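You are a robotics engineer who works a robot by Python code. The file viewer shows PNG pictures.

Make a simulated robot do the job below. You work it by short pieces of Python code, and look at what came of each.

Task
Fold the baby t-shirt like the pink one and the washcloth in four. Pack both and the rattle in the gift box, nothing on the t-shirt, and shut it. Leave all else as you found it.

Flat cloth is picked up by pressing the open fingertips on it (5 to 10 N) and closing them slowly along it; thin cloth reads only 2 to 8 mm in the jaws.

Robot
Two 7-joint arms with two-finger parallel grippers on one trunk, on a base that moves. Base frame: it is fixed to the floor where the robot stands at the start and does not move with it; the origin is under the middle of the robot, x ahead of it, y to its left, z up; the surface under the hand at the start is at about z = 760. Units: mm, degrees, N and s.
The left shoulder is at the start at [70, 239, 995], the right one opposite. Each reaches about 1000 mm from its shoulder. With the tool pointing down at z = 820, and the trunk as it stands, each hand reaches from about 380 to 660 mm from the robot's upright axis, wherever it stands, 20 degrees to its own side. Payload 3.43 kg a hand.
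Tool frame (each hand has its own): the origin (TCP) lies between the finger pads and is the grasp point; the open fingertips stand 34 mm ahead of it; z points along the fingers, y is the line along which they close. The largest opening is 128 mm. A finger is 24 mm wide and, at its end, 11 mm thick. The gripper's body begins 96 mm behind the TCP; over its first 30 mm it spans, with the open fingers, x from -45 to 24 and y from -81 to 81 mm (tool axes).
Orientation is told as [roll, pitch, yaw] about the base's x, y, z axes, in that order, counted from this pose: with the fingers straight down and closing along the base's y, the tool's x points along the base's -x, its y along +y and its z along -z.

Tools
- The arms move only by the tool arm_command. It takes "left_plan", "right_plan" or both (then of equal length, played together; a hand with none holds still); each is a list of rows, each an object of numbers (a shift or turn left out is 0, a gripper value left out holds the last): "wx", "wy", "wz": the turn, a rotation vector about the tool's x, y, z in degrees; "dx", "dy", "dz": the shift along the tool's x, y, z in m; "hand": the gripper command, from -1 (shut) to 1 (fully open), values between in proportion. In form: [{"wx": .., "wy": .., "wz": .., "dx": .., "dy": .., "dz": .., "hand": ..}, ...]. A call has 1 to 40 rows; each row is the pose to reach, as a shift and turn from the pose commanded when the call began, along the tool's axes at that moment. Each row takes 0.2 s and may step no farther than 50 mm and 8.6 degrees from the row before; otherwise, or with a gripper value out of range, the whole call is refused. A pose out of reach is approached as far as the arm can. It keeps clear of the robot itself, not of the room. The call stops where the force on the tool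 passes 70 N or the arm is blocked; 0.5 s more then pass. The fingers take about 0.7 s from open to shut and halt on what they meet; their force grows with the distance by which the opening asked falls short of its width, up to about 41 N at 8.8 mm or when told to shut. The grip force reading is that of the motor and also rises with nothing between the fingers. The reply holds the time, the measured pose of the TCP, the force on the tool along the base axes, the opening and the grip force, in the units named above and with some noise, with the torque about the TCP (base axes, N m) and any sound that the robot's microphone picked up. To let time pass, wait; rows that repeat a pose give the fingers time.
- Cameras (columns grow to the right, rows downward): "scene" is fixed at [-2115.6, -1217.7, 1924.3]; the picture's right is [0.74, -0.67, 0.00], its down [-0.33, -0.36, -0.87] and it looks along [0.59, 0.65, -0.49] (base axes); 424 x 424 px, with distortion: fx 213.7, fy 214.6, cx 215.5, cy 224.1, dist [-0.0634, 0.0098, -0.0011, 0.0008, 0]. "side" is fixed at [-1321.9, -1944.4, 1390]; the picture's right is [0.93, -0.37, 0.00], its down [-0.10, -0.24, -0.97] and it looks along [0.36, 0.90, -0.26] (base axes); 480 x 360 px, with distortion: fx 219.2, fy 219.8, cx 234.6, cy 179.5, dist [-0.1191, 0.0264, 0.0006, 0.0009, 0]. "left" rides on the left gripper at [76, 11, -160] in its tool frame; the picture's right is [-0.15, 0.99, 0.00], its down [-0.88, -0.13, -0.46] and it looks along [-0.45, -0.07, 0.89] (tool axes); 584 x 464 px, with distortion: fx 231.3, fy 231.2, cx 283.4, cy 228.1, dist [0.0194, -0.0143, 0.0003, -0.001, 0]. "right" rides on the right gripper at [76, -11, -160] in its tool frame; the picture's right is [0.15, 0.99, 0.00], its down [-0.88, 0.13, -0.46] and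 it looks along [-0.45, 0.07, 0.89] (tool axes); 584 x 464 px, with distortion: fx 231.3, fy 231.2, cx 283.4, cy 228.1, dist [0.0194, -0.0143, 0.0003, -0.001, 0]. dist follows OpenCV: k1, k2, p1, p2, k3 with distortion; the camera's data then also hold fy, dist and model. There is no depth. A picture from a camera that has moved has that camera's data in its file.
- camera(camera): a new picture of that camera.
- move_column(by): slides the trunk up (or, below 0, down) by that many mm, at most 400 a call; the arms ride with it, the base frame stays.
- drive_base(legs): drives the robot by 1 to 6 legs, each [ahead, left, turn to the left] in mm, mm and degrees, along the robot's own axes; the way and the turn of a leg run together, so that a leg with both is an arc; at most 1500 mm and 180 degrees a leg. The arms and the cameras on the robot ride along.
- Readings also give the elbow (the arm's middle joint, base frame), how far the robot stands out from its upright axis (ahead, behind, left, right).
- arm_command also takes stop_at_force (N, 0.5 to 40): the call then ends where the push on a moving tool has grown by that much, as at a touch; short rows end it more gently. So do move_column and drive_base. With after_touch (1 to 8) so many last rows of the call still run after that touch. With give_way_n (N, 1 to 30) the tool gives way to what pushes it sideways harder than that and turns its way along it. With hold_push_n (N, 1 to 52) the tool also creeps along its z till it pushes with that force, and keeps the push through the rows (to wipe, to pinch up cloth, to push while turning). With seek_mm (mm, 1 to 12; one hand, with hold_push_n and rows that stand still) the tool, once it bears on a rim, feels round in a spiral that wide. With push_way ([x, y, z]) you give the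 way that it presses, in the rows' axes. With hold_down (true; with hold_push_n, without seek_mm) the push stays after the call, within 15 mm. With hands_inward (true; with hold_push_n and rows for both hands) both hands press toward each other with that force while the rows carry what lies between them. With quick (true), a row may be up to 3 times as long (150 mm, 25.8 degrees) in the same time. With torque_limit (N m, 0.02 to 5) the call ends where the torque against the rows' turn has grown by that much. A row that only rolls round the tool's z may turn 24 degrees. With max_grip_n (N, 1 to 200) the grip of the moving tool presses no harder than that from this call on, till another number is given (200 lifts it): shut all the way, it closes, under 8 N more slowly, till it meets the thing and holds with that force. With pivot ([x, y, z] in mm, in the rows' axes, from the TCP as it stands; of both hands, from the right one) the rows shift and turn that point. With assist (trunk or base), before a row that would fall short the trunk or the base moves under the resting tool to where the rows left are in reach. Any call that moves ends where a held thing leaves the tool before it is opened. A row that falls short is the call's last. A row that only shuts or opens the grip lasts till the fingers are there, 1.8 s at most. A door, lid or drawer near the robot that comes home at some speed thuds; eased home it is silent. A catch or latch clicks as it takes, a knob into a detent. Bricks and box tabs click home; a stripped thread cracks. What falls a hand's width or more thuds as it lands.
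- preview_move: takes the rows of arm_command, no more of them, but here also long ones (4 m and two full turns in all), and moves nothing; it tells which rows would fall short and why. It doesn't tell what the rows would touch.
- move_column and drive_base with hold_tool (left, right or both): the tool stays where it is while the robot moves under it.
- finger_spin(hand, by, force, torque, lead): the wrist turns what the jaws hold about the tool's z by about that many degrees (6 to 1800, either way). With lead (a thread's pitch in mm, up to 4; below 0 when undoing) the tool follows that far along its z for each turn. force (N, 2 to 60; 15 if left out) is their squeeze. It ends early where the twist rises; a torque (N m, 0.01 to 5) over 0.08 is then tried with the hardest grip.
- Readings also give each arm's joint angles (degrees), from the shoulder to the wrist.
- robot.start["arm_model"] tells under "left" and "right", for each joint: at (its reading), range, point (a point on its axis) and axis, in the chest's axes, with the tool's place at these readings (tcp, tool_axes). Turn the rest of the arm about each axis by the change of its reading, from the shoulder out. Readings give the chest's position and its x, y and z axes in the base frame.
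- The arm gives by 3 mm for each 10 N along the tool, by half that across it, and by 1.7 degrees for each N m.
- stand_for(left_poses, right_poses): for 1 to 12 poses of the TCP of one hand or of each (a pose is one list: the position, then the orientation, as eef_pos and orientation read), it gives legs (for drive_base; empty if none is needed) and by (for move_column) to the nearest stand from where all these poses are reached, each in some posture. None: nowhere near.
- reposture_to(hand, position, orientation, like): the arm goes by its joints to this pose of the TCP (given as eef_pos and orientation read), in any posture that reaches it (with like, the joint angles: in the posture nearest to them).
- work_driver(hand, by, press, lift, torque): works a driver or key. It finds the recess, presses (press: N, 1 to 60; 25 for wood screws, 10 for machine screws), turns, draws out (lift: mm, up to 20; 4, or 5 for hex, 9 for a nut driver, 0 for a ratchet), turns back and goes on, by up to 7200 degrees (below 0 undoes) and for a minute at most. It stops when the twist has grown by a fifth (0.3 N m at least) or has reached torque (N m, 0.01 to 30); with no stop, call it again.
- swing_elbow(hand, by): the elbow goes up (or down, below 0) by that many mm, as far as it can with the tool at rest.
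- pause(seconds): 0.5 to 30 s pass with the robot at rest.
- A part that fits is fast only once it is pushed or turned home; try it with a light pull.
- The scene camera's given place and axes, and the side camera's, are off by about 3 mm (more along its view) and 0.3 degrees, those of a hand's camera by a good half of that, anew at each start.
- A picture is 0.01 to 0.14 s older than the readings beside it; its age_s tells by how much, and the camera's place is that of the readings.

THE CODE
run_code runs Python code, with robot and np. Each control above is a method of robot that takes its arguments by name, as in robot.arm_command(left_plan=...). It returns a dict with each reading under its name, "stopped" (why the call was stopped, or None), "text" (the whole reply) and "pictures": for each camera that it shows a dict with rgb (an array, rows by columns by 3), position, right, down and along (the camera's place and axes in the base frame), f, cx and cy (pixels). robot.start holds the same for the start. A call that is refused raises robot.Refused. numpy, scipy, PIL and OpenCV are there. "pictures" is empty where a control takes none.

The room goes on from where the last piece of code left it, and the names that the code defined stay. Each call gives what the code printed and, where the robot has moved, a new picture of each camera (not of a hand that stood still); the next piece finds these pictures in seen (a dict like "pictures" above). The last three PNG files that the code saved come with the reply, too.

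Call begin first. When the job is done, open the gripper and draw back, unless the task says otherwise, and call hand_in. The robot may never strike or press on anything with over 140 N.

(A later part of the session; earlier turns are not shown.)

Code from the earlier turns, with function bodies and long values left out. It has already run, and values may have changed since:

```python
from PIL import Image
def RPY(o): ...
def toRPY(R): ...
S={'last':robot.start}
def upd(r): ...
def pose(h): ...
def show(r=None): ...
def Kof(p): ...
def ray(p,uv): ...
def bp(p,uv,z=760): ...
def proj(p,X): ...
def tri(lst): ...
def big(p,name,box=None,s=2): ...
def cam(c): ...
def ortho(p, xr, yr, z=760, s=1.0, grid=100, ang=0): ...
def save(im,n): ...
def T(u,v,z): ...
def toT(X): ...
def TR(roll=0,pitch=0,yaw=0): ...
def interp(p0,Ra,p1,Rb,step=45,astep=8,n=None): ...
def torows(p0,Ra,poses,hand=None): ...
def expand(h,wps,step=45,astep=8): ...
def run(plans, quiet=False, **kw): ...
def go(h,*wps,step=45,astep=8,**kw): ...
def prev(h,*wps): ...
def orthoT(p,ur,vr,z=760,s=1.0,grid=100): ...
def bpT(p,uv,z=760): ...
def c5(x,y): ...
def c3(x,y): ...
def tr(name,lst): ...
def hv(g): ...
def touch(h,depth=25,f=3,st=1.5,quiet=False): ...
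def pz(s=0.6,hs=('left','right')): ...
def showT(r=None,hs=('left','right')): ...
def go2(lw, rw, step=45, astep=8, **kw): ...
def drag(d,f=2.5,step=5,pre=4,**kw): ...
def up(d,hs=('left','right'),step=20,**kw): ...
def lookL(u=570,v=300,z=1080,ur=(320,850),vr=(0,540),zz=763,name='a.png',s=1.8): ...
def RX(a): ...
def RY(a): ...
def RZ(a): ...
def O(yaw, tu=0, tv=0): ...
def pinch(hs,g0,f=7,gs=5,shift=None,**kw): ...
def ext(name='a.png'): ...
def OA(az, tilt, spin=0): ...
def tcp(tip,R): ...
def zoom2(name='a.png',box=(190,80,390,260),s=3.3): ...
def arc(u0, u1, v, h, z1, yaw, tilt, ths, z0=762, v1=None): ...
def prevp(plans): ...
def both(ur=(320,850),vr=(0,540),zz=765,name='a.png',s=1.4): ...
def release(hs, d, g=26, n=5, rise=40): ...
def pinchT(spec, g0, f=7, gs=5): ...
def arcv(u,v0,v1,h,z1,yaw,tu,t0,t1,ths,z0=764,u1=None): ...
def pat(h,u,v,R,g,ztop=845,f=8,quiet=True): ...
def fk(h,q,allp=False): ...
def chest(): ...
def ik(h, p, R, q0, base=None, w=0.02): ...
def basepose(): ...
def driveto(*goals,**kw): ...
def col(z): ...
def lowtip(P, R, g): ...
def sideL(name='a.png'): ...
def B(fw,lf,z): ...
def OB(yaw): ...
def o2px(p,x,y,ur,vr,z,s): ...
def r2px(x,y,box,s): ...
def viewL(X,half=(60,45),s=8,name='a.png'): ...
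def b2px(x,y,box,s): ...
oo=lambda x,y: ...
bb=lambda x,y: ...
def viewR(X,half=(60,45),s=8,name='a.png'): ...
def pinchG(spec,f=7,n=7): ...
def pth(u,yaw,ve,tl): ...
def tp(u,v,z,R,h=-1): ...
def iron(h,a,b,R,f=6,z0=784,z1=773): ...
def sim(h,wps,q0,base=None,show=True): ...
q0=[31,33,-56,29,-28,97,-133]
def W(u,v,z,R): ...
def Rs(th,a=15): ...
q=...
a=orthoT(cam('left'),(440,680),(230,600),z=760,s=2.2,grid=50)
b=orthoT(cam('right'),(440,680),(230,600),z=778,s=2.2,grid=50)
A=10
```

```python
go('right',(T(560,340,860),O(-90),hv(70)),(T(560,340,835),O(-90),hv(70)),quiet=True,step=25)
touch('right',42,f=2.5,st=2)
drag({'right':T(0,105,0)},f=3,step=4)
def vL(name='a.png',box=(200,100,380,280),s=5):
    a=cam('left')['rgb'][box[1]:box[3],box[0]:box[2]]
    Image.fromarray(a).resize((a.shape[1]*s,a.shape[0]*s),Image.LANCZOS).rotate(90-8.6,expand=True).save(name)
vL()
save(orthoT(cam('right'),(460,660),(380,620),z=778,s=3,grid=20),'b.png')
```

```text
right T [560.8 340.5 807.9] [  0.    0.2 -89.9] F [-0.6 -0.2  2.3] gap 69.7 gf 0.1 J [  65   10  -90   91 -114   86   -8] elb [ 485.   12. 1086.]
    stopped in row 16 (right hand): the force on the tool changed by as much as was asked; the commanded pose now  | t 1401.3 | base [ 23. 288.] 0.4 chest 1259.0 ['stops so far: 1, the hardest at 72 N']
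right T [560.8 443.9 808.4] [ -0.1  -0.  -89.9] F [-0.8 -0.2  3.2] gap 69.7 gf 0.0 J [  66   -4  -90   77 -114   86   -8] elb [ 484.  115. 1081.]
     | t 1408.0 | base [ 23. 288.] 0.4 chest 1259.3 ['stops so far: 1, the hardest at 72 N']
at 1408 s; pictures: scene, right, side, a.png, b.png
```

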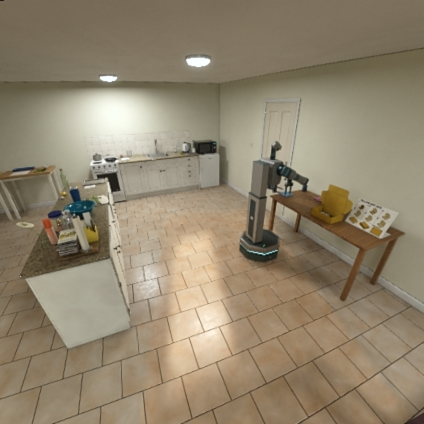

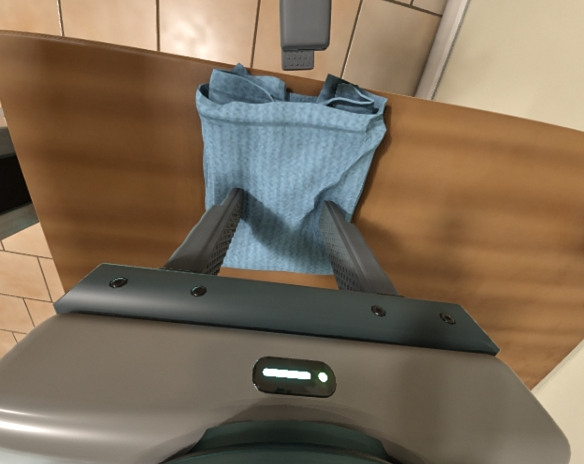

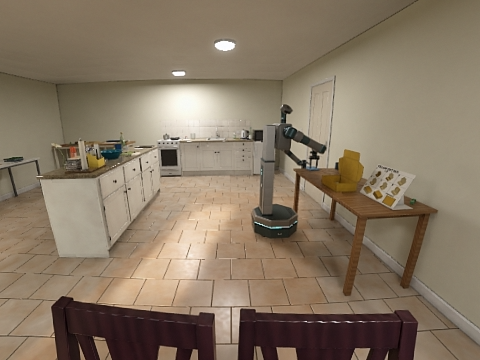

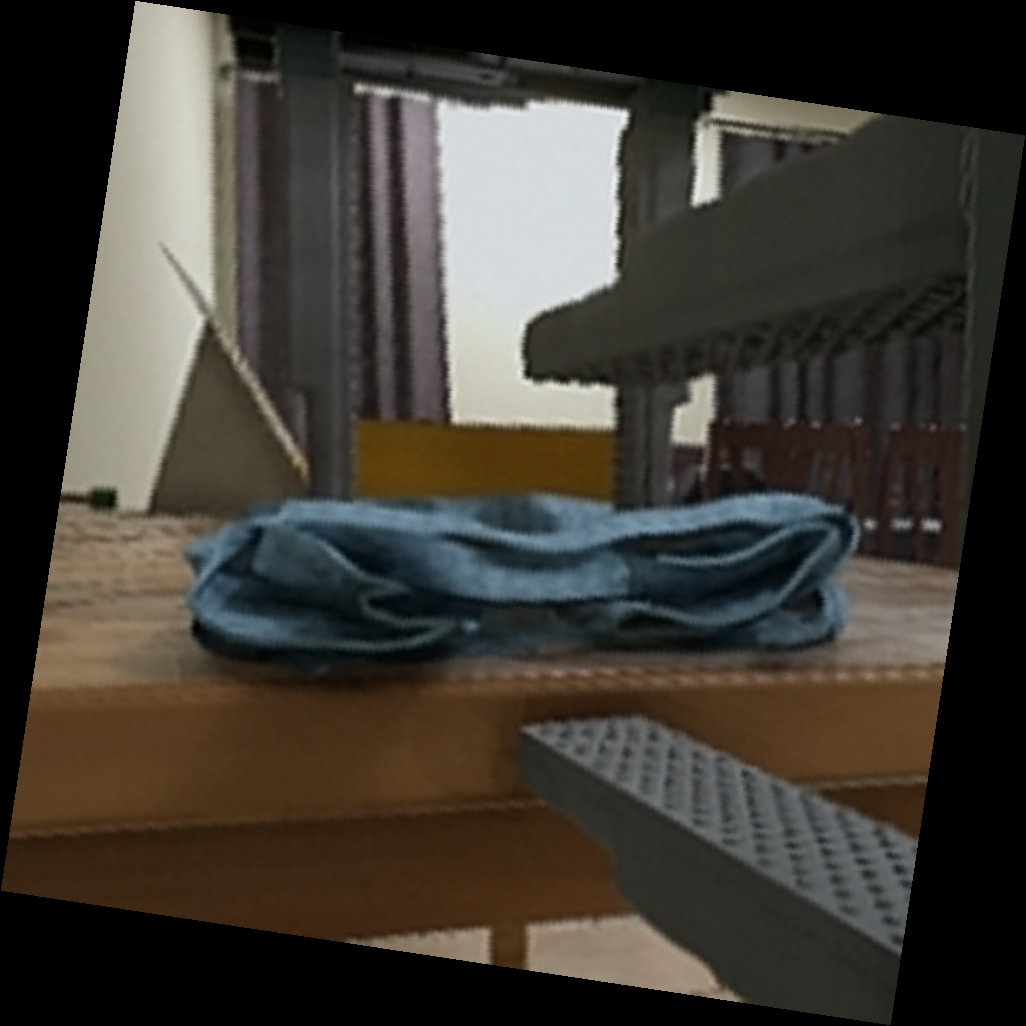

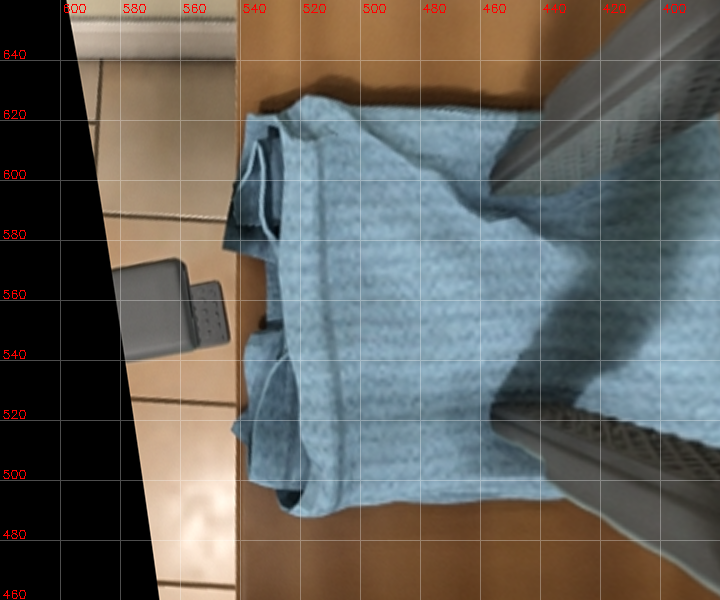

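```python
go('left',(pose('left')[0]+T(5,-2,0),None),step=3,quiet=True,stop_at_force=4)
drag({'right':T(0,32,0)},f=3,step=3)
vL(box=(200,100,380,280))
save(orthoT(cam('right'),(460,660),(380,620),z=778,s=3,grid=20),'b.png')
```

```text
right T [561.6 475.2 806.9] [ -0.1   0.  -90. ] F [-0.8 -1.6  3.9] gap 69.7 gf 0.1 J [  66   -9  -90   71 -114   85   -9] elb [ 477.  149. 1085.]
     | t 1413.5 | base [ 23. 288.] 0.4 chest 1259.4 ['stops so far: 1, the hardest at 72 N']
at 1414 s; pictures: scene, right, left, side, a.png, b.png
```

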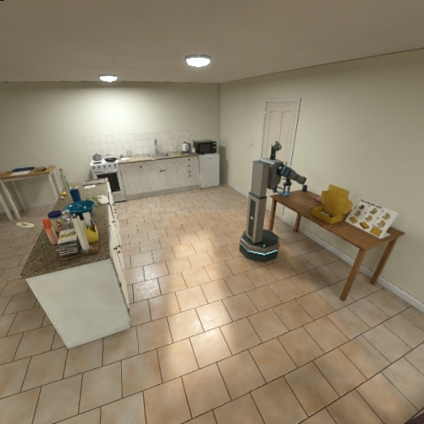

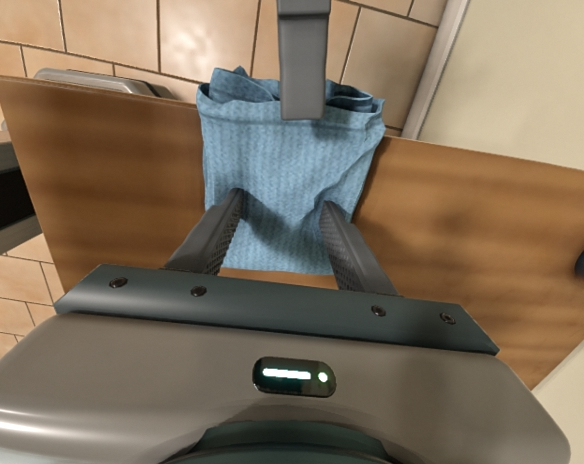

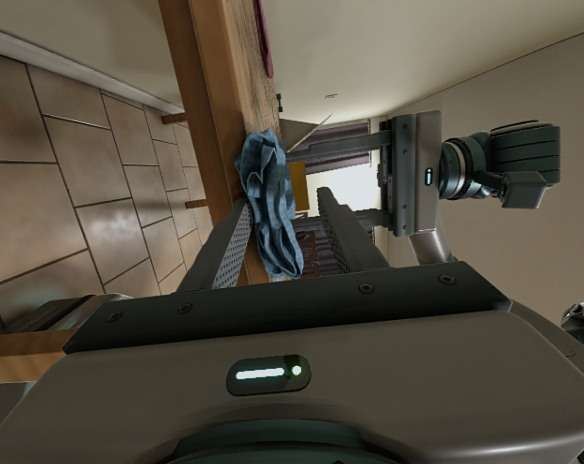

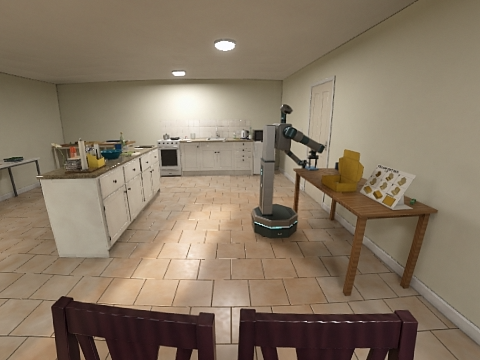

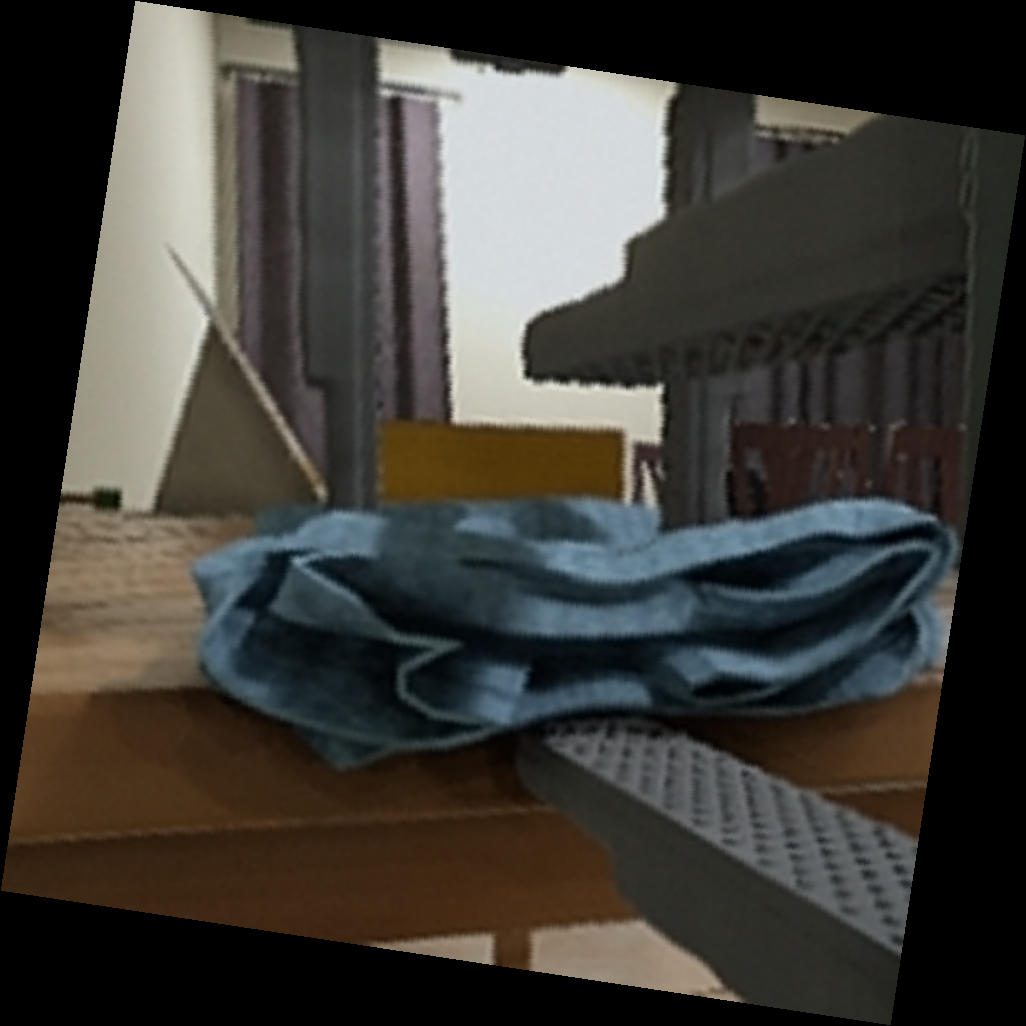

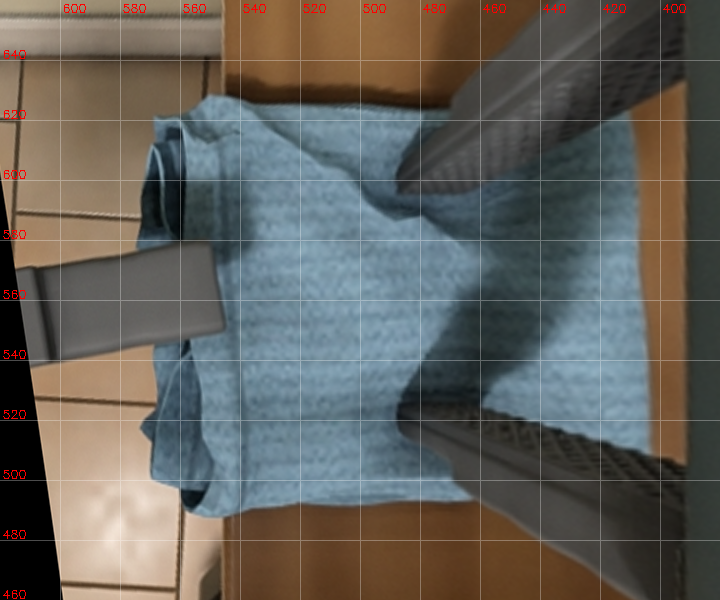

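```python
drag({'right':T(0,30,0)},f=3,step=2.5)
vL(box=(190,90,380,300),s=4)
save(orthoT(cam('right'),(460,660),(400,640),z=775,s=3,grid=20),'b.png')
```

```text
right T [561.5 505.3 807.7] [ -0.1   0.  -90. ] F [ 0.8 -1.1  3.2] gap 69.7 gf 0.0 J [  66  -13  -91   65 -114   84  -10] elb [ 467.  180. 1090.]
     | t 1417.2 | base [ 23. 288.] 0.4 chest 1259.4 ['stops so far: 1, the hardest at 72 N']
at 1417 s; pictures: scene, right, side, a.png, b.png
```

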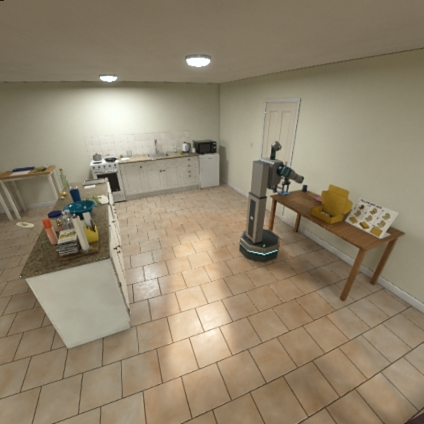

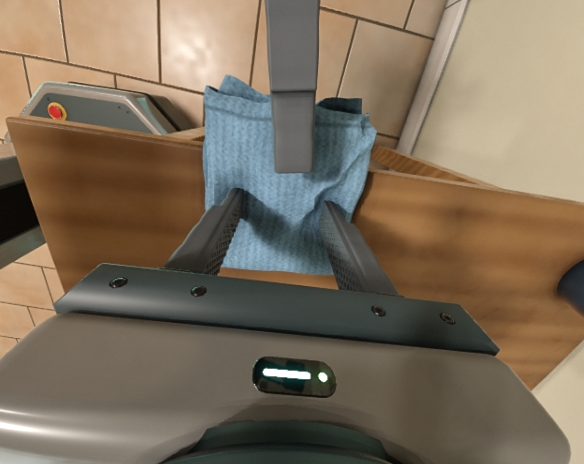

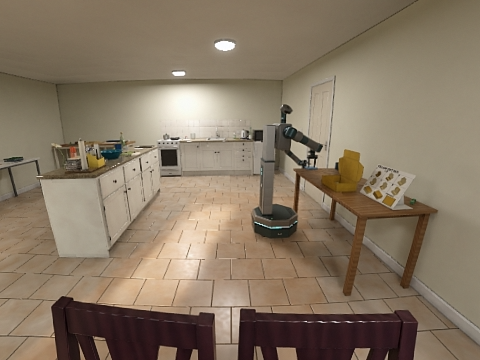

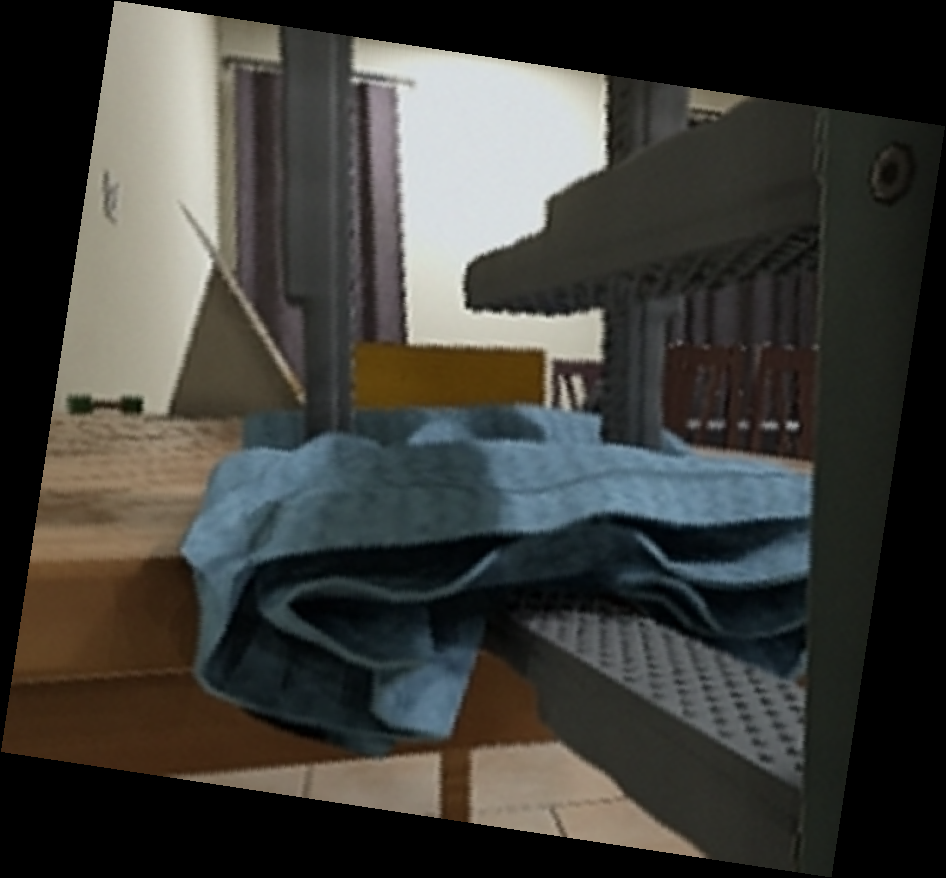

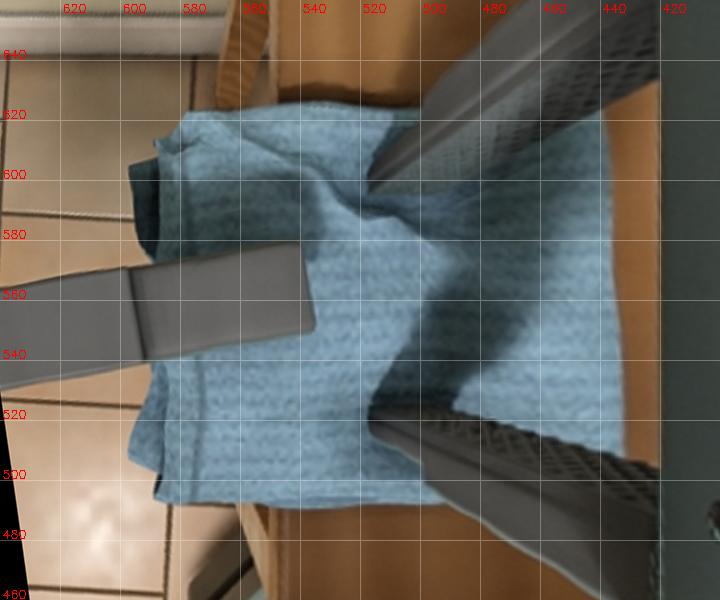

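```python
ims=[cam('left')['rgb'].astype(float) for _ in range(4)]
a=np.mean(ims,0)[140:290,195:300]
a=(255*(a/255)**0.6).astype(np.uint8)
Image.fromarray(a).resize((a.shape[1]*8,a.shape[0]*8),Image.LANCZOS).rotate(90,expand=True).save('a.png')
```

```text
at 1417 s; pictures: a.png
```

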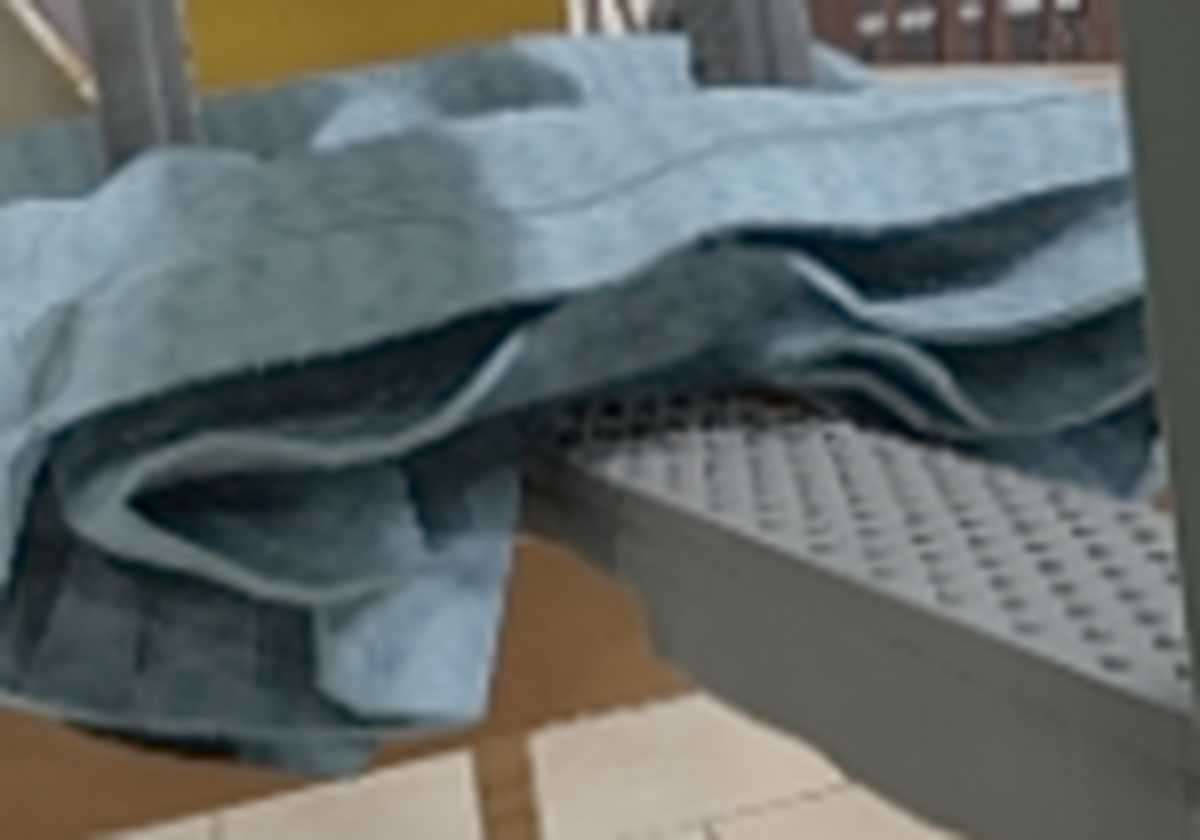

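```python
from PIL import ImageDraw
def padview(name='a.png',g=None,box=(195,140,300,290),s=8,gam=0.6):
    pc=cam('left');a=np.mean([pc['rgb'].astype(float)]+[cam('left')['rgb'].astype(float) for _ in range(2)],0)[box[1]:box[3],box[0]:box[2]]
    a=(255*(a/255)**gam).astype(np.uint8)
    im=Image.fromarray(a).resize((a.shape[1]*s,a.shape[0]*s),Image.LANCZOS);d=ImageDraw.Draw(im)
    p,R=pose('left');g=S['last']['left_finger_gap'] if g is None else g
    y=-R[:,1]*np.sign(R[2,1])
    for k in (0,10,20,30,40,50):
        q=[(proj(pc,p+(34-k)*R[:,2]+g/2*y+x*R[:,0])[0]-[box[0],box[1]]+.5)*s for x in (-12,12)]
        d.line([tuple(q[0]),tuple(q[1])],fill=(255,0,0) if k%20==0 else (255,255,0),width=1)
    im.rotate(90,expand=True).save(name)
padview()
```

```text
at 1417 s; pictures: a.png
```

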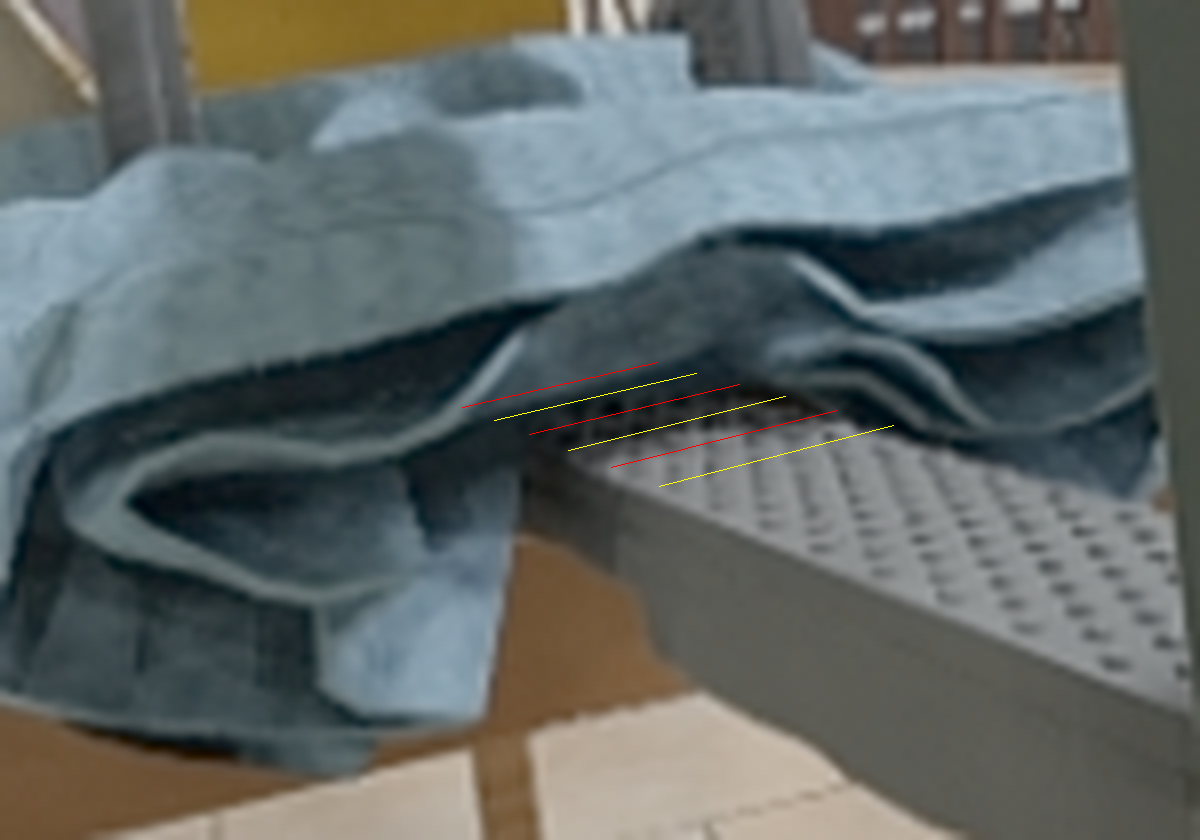

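```python
drag({'right':T(0,-34,0)},f=3,step=2.5)
padview()
save(orthoT(cam('right'),(460,660),(380,620),z=775,s=3,grid=20),'b.png')
```

```text
right T [561.1 474.  807.4] [  0.    0.2 -89.9] F [-0.1  1.7  2.8] gap 69.7 gf 0.0 J [  66   -8  -91   72 -114   85   -9] elb [ 474.  146. 1083.]
     | t 1421.3 | base [ 23. 288.] 0.4 chest 1259.4 ['stops so far: 1, the hardest at 72 N']
at 1421 s; pictures: scene, right, side, a.png, b.png
```

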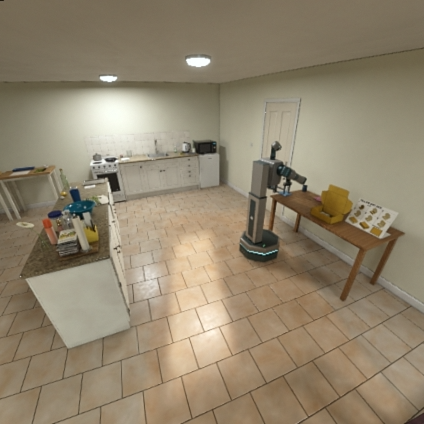

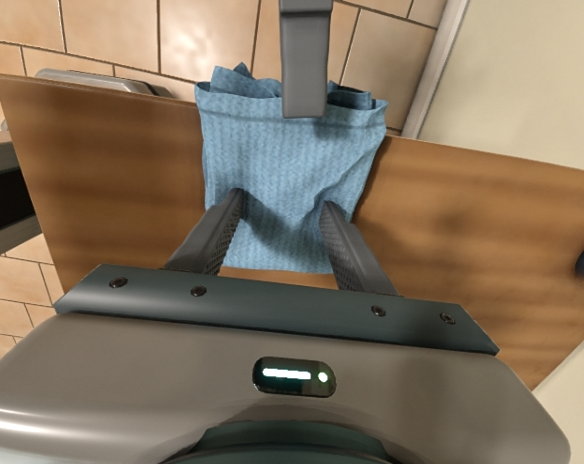

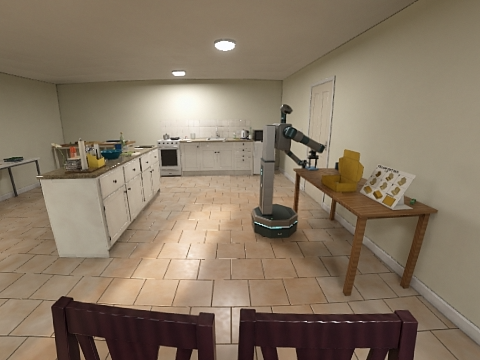

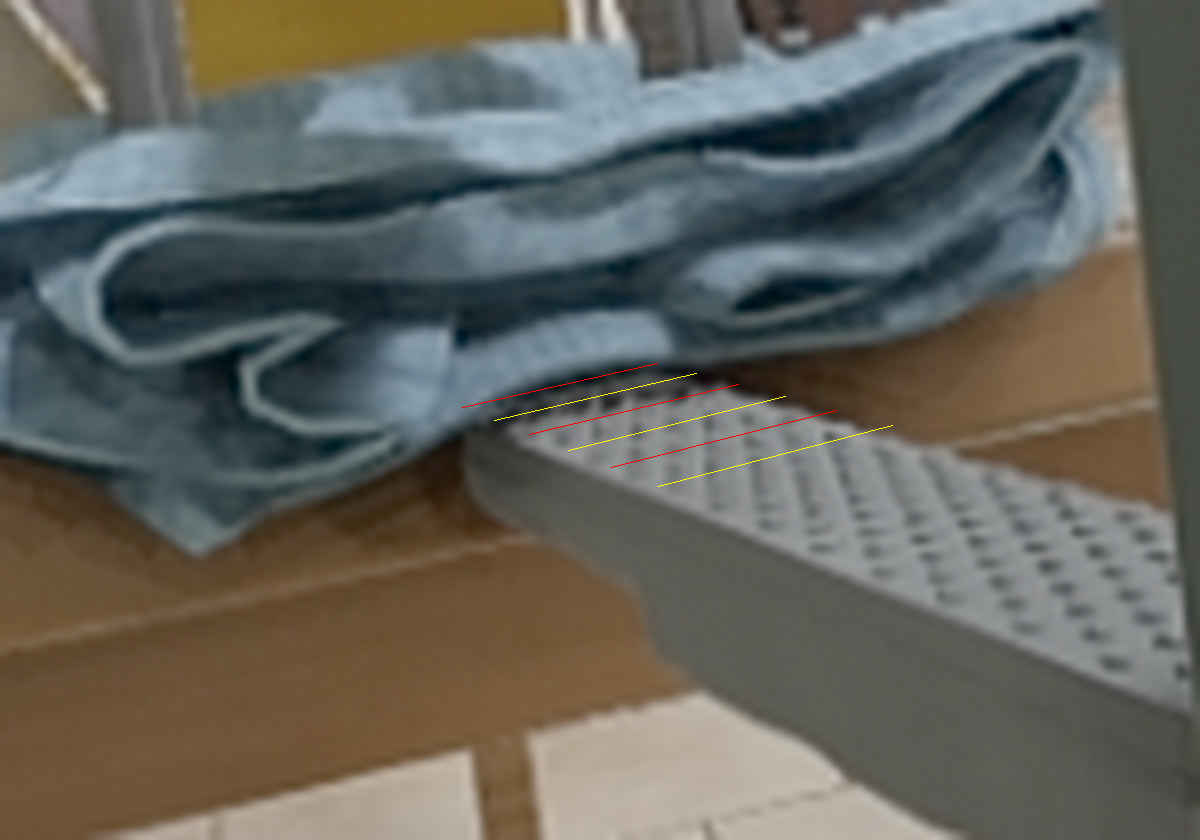

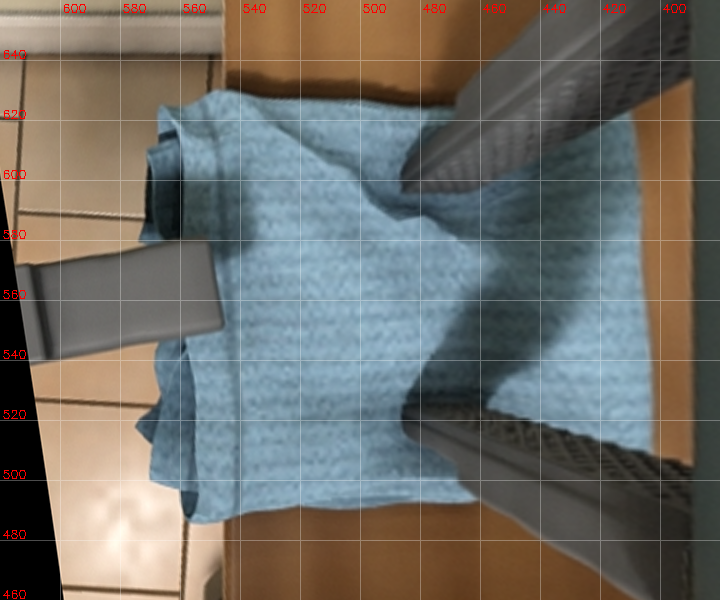

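```python
def lowW(P,th,g,a=A): 
    R=Rs(th,a);return (lowtip(P,R,g),R,hv(g))
p,R=pose('left');y=-R[:,1]*np.sign(R[2,1]);print('lower pad tip',toT(p+34*R[:,2]+30*y))
P=T(563,548,756)
rows=[lowW(P,th,60) for th in np.arange(-94,-123,-4)]
prevp({'left':rows})
q=S['last']['left_joint angles']
for ch in (1260,1180): sim('left',[r[:2] for r in rows[::2]],q,(23,288,0,ch))
```

```text
lower pad tip [562.48103666 547.93260988 753.05938686]
left hand would fall short: row 7, 8 (row 7: joint 6 at its end (1 is at the shoulder); short by 4.0 mm and 5.0 degrees; the last pose is in reach with the trunk moved by -150.0 mm; with assist the robot looks for a place from which the rows are in reach)
[557. 583. 784.] [ 32  47 -71  55  -3  79 -43] err 0.0 elb [270. 822. 999.] wr [516. 815. 767.]
[557. 587. 778.] [ 31  41 -69  44   0  90 -43] err 0.0 elb [282. 788. 972.] wr [516. 814. 730.]
[557. 590. 773.] [ 32  33 -67  27   2 105 -42] err 0.0 elb [304. 734. 946.] wr [516. 808. 693.]
[557. 592. 767.] [ 32  25 -60  13   1 115 -39] err 10.7 elb [319. 686. 929.] wr [505. 796. 669.]
[557. 583. 784.] [ 34  56 -70  73  -2  70 -38] err 0.0 elb [250. 870. 968.] wr [516. 815. 767.]
[557. 587. 778.] [ 32  52 -68  66   2  78 -40] err 0.0 elb [255. 849. 942.] wr [516. 814. 730.]
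[557. 590. 773.] [ 30  47 -66  58   6  87 -40] err 0.0 elb [262. 824. 916.] wr [516. 808. 693.]
[557. 592. 767.] [ 29  42 -65  50   9  96 -39] err 0.0 elb [271. 794. 891.] wr [516. 797. 658.]
at 1421 s; pictures: scene, side
```

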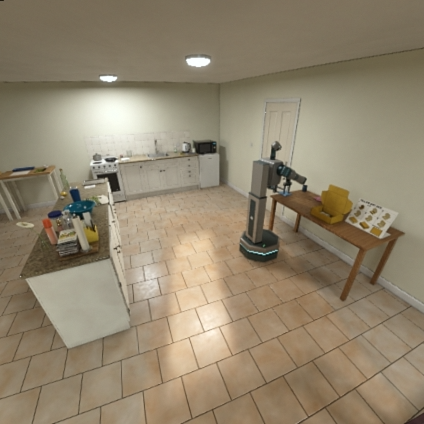

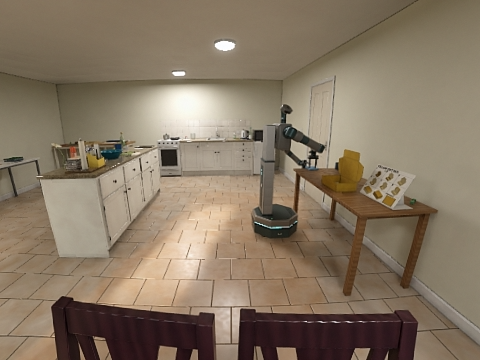

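```python
go('right',(pose('right')[0]+[0,0,30],None),step=8,quiet=True)
go('left',(pose('left')[0]+T(0,6,-12),None),step=4,quiet=True)
r=upd(robot.move_column(by=-80.,hold_tool='both'));showT()
rows=[lowW(T(563,554,741),th,60+(-90-th)*0.8) for th in np.arange(-93,-121,-3)]
run({'left':rows},stop_at_force=5)
vL(box=(170,90,380,300),s=4)
```

```text
left T [558.3 588.6 769.6] [  90.1    0.1 -169.9] F [-0.6 -0.3  0.4] gap 59.8 gf 0.1 J [ 35  57 -71  74  -4  67 -38] elb [247. 874. 974.]
right T [561.4 473.3 836. ] [  0.    0.1 -89.9] F [ 0.6 -0.   0.3] gap 69.7 gf 0.0 J [  74   -7  -85   79 -108   93   -5] elb [ 501.  138. 1065.]
     | t 1425.9 | base [ 23. 288.] 0.4 chest 1181.4 ['stops so far: 1, the hardest at 72 N']
left T [557.3 604.5 761.6] [ 119.3   -5.2 -171.4] F [-0.1  0.1  0.4] gap 83.5 gf 0.1 J [ 29  40 -64  46   9 100 -38] elb [272. 785. 885.]
     | t 1428.5 | base [ 23. 288.] 0.4 chest 1181.3 ['stops so far: 1, the hardest at 72 N']
at 1428 s; pictures: scene, right, left, side, a.png
```

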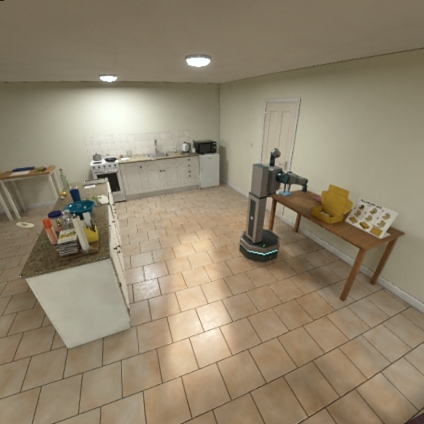

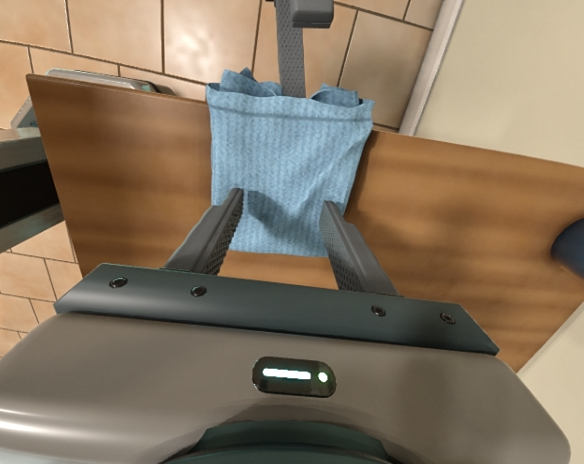

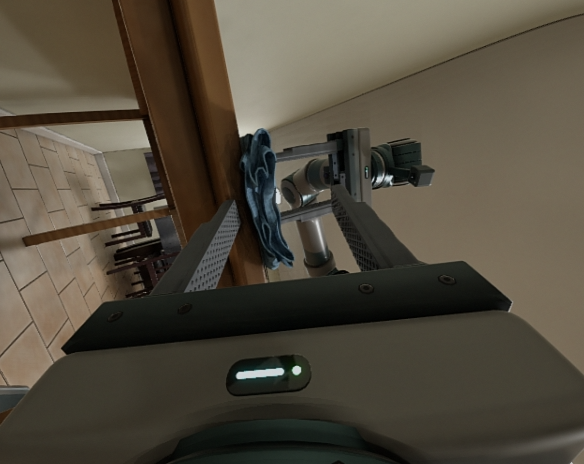

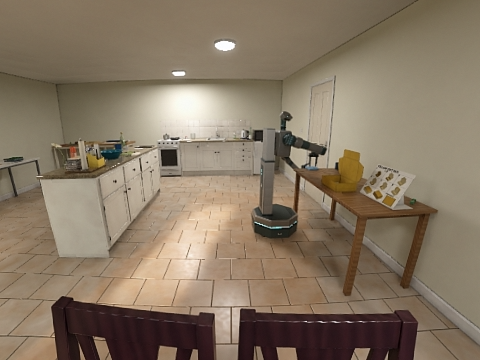

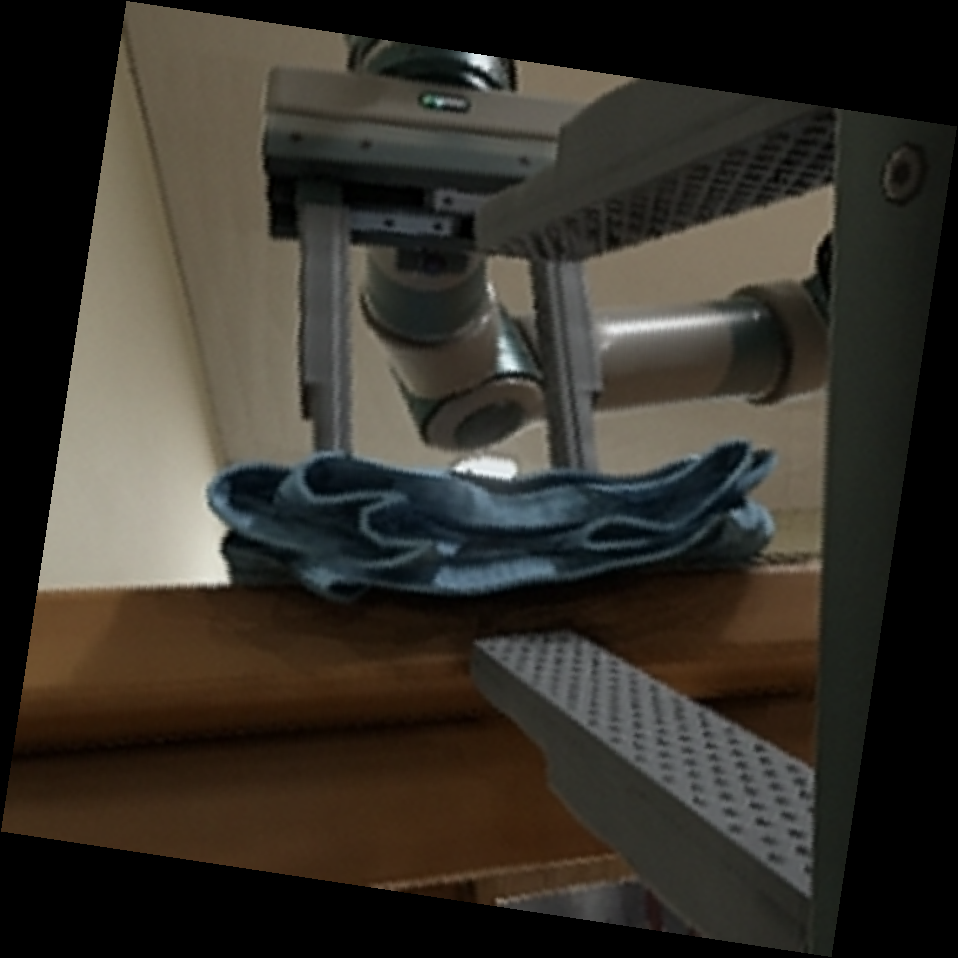

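```python
go('right',(T(561,470,825),O(-90)),step=8,quiet=True)
touch('right',30,f=2.5,st=2)
drag({'right':T(0,22,0)},f=3,step=2.5)
padview(box=(185,130,300,290),s=7)
save(orthoT(cam('right'),(460,660),(400,640),z=770,s=3,grid=20),'b.png')
```

```text
right T [561.6 469.2 807.7] [  0.    0.1 -89.9] F [-0.3 -0.5  2.9] gap 69.7 gf 0.4 J [  72   -7  -87   78 -109   91   -6] elb [ 495.  134. 1049.]
    stopped in row 12 (right hand): the force on the tool changed by as much as was asked; the commanded pose now  | t 1432.2 | base [ 23. 288.] 0.4 chest 1181.3 ['stops so far: 1, the hardest at 72 N']
right T [562.3 490.3 806.9] [ -0.1  -0.  -89.9] F [ 0.  -2.1  2.9] gap 69.7 gf 0.0 J [  72  -10  -87   74 -109   91   -6] elb [ 493.  153. 1051.]
     | t 1435.1 | base [ 23. 288.] 0.4 chest 1181.3 ['stops so far: 1, the hardest at 72 N']
at 1435 s; pictures: scene, right, side, a.png, b.png
```

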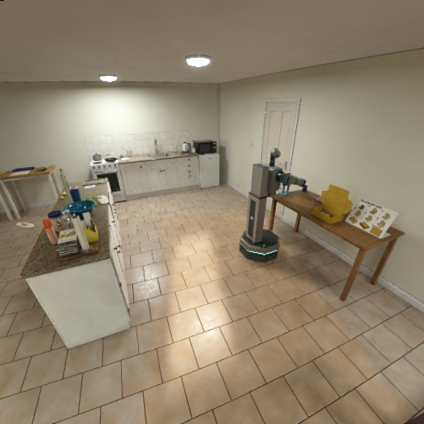

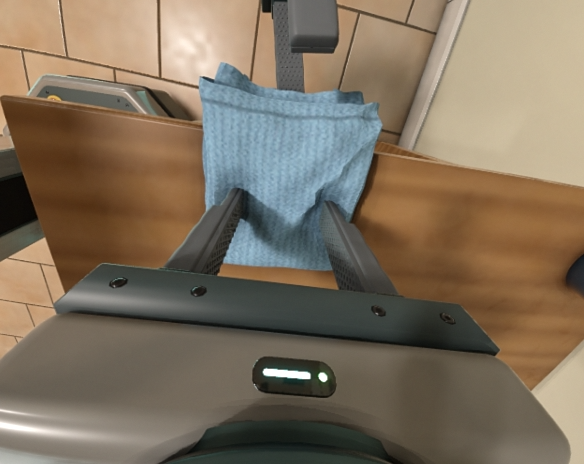

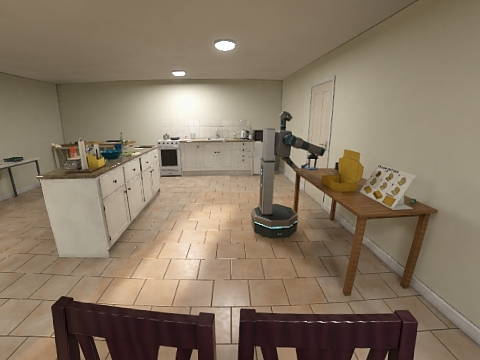

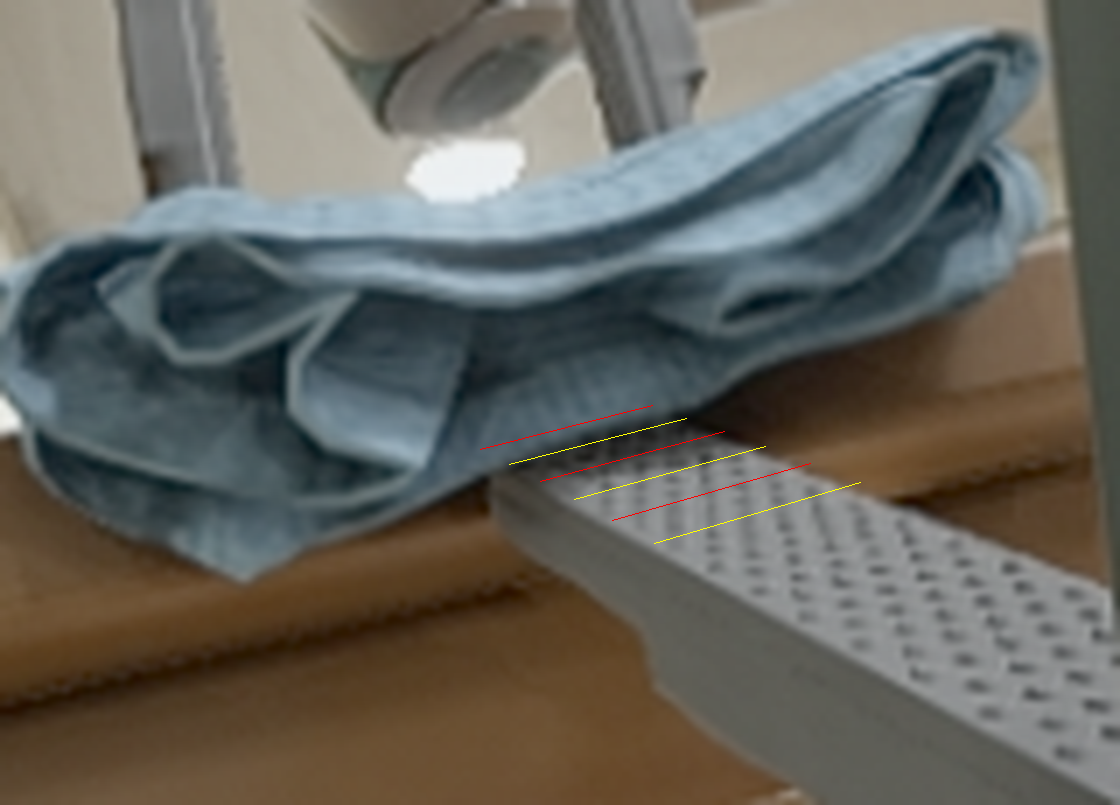

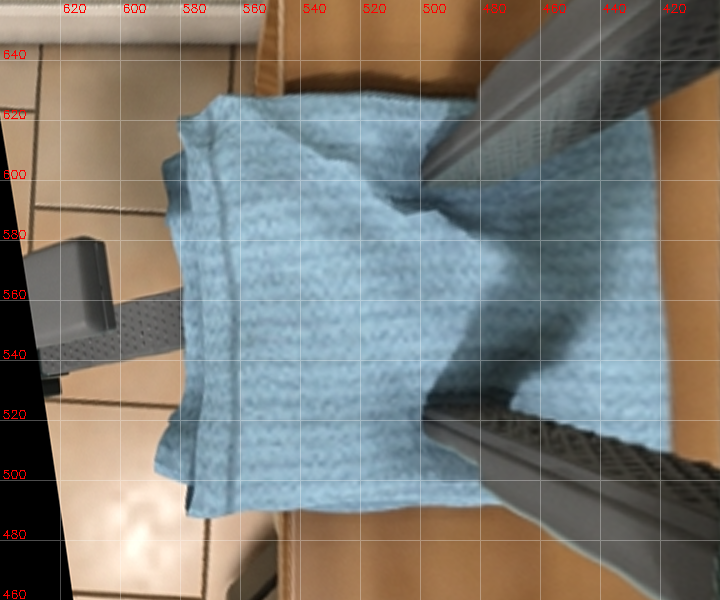

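```python
def wig(P0,P1,t0,t1,g0,g1,n,amp=4):
    rows=[]
    for i in range(1,n+1):
        f=i/n;s=amp*[1,1,-1,-1][(i-1)%4]
        P=np.array(P0)+(np.array(P1)-np.array(P0))*f
        rows.append(lowW(T(P[0]+s,P[1],P[2]),t0+(t1-t0)*f,g0+(g1-g0)*f)[:2])
    rows.append(lowW(T(*P1),t1,g1)[:2])
    return rows
rows=[lowW(T(563,555,742),th,84) for th in (-123,-126,-129)]
prevp({'left':rows})
run({'left':rows},stop_at_force=5,quiet=True)
run({'left':wig((563,555,742),(563,553,757),-129,-129,84,84,16)})
padview(box=(185,130,300,290),s=7)
```

```text
every row is in reach
left T [555.5 607.5 767.6] [ 128.6   -6.3 -172.6] F [-2.1  1.4 -0.2] gap 83.6 gf 0.0 J [ 28  36 -61  39  13 108 -34] elb [279. 752. 866.]
     | t 1440.6 | base [ 23. 288.] 0.4 chest 1180.5 ['stops so far: 1, the hardest at 72 N']
at 1441 s; pictures: scene, left, side, a.png
```

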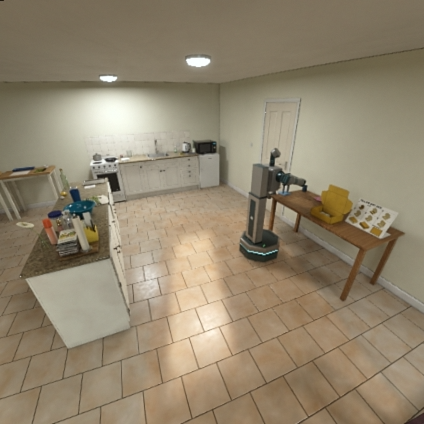

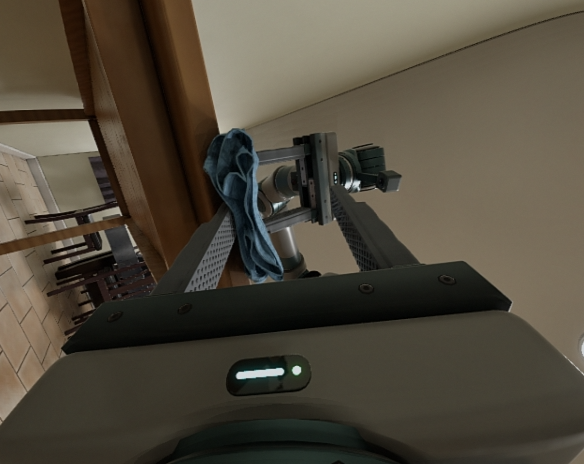

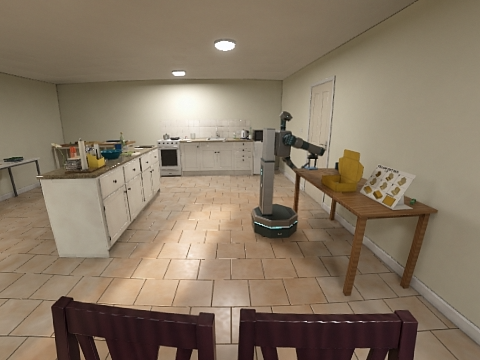

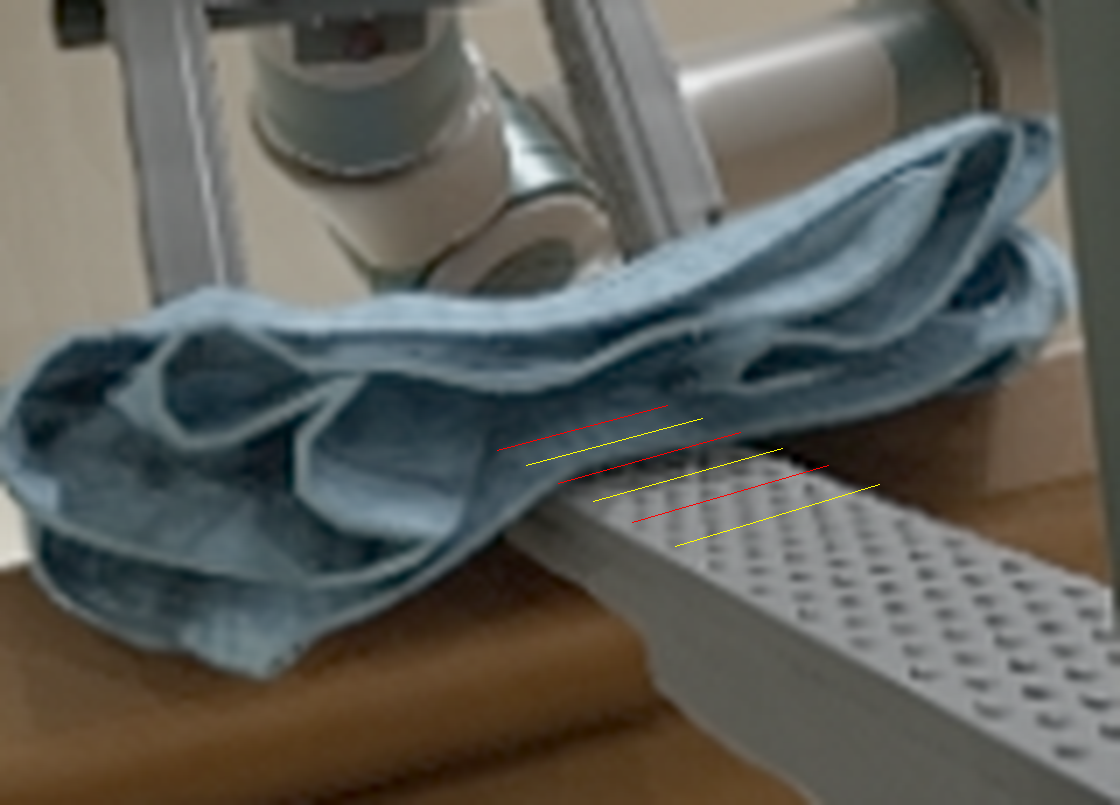

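```python
run({'left':wig((563,553,757),(563,548.5,758),-129,-96,84,84,28,amp=3.5)})
padview(box=(185,130,300,290),s=7)
save(orthoT(cam('right'),(460,660),(400,640),z=770,s=3,grid=20),'b.png')
```

```text
left T [557.7 586.1 799.5] [  95.6   -1.1 -169.6] F [-1.8  2.7  0.3] gap 83.7 gf 0.0 J [ 33  58 -67  76  -2  69 -37] elb [242. 872. 973.]
     | t 1446.7 | base [ 23. 288.] 0.4 chest 1181.3 ['stops so far: 1, the hardest at 72 N']
at 1447 s; pictures: scene, left, side, a.png, b.png
```

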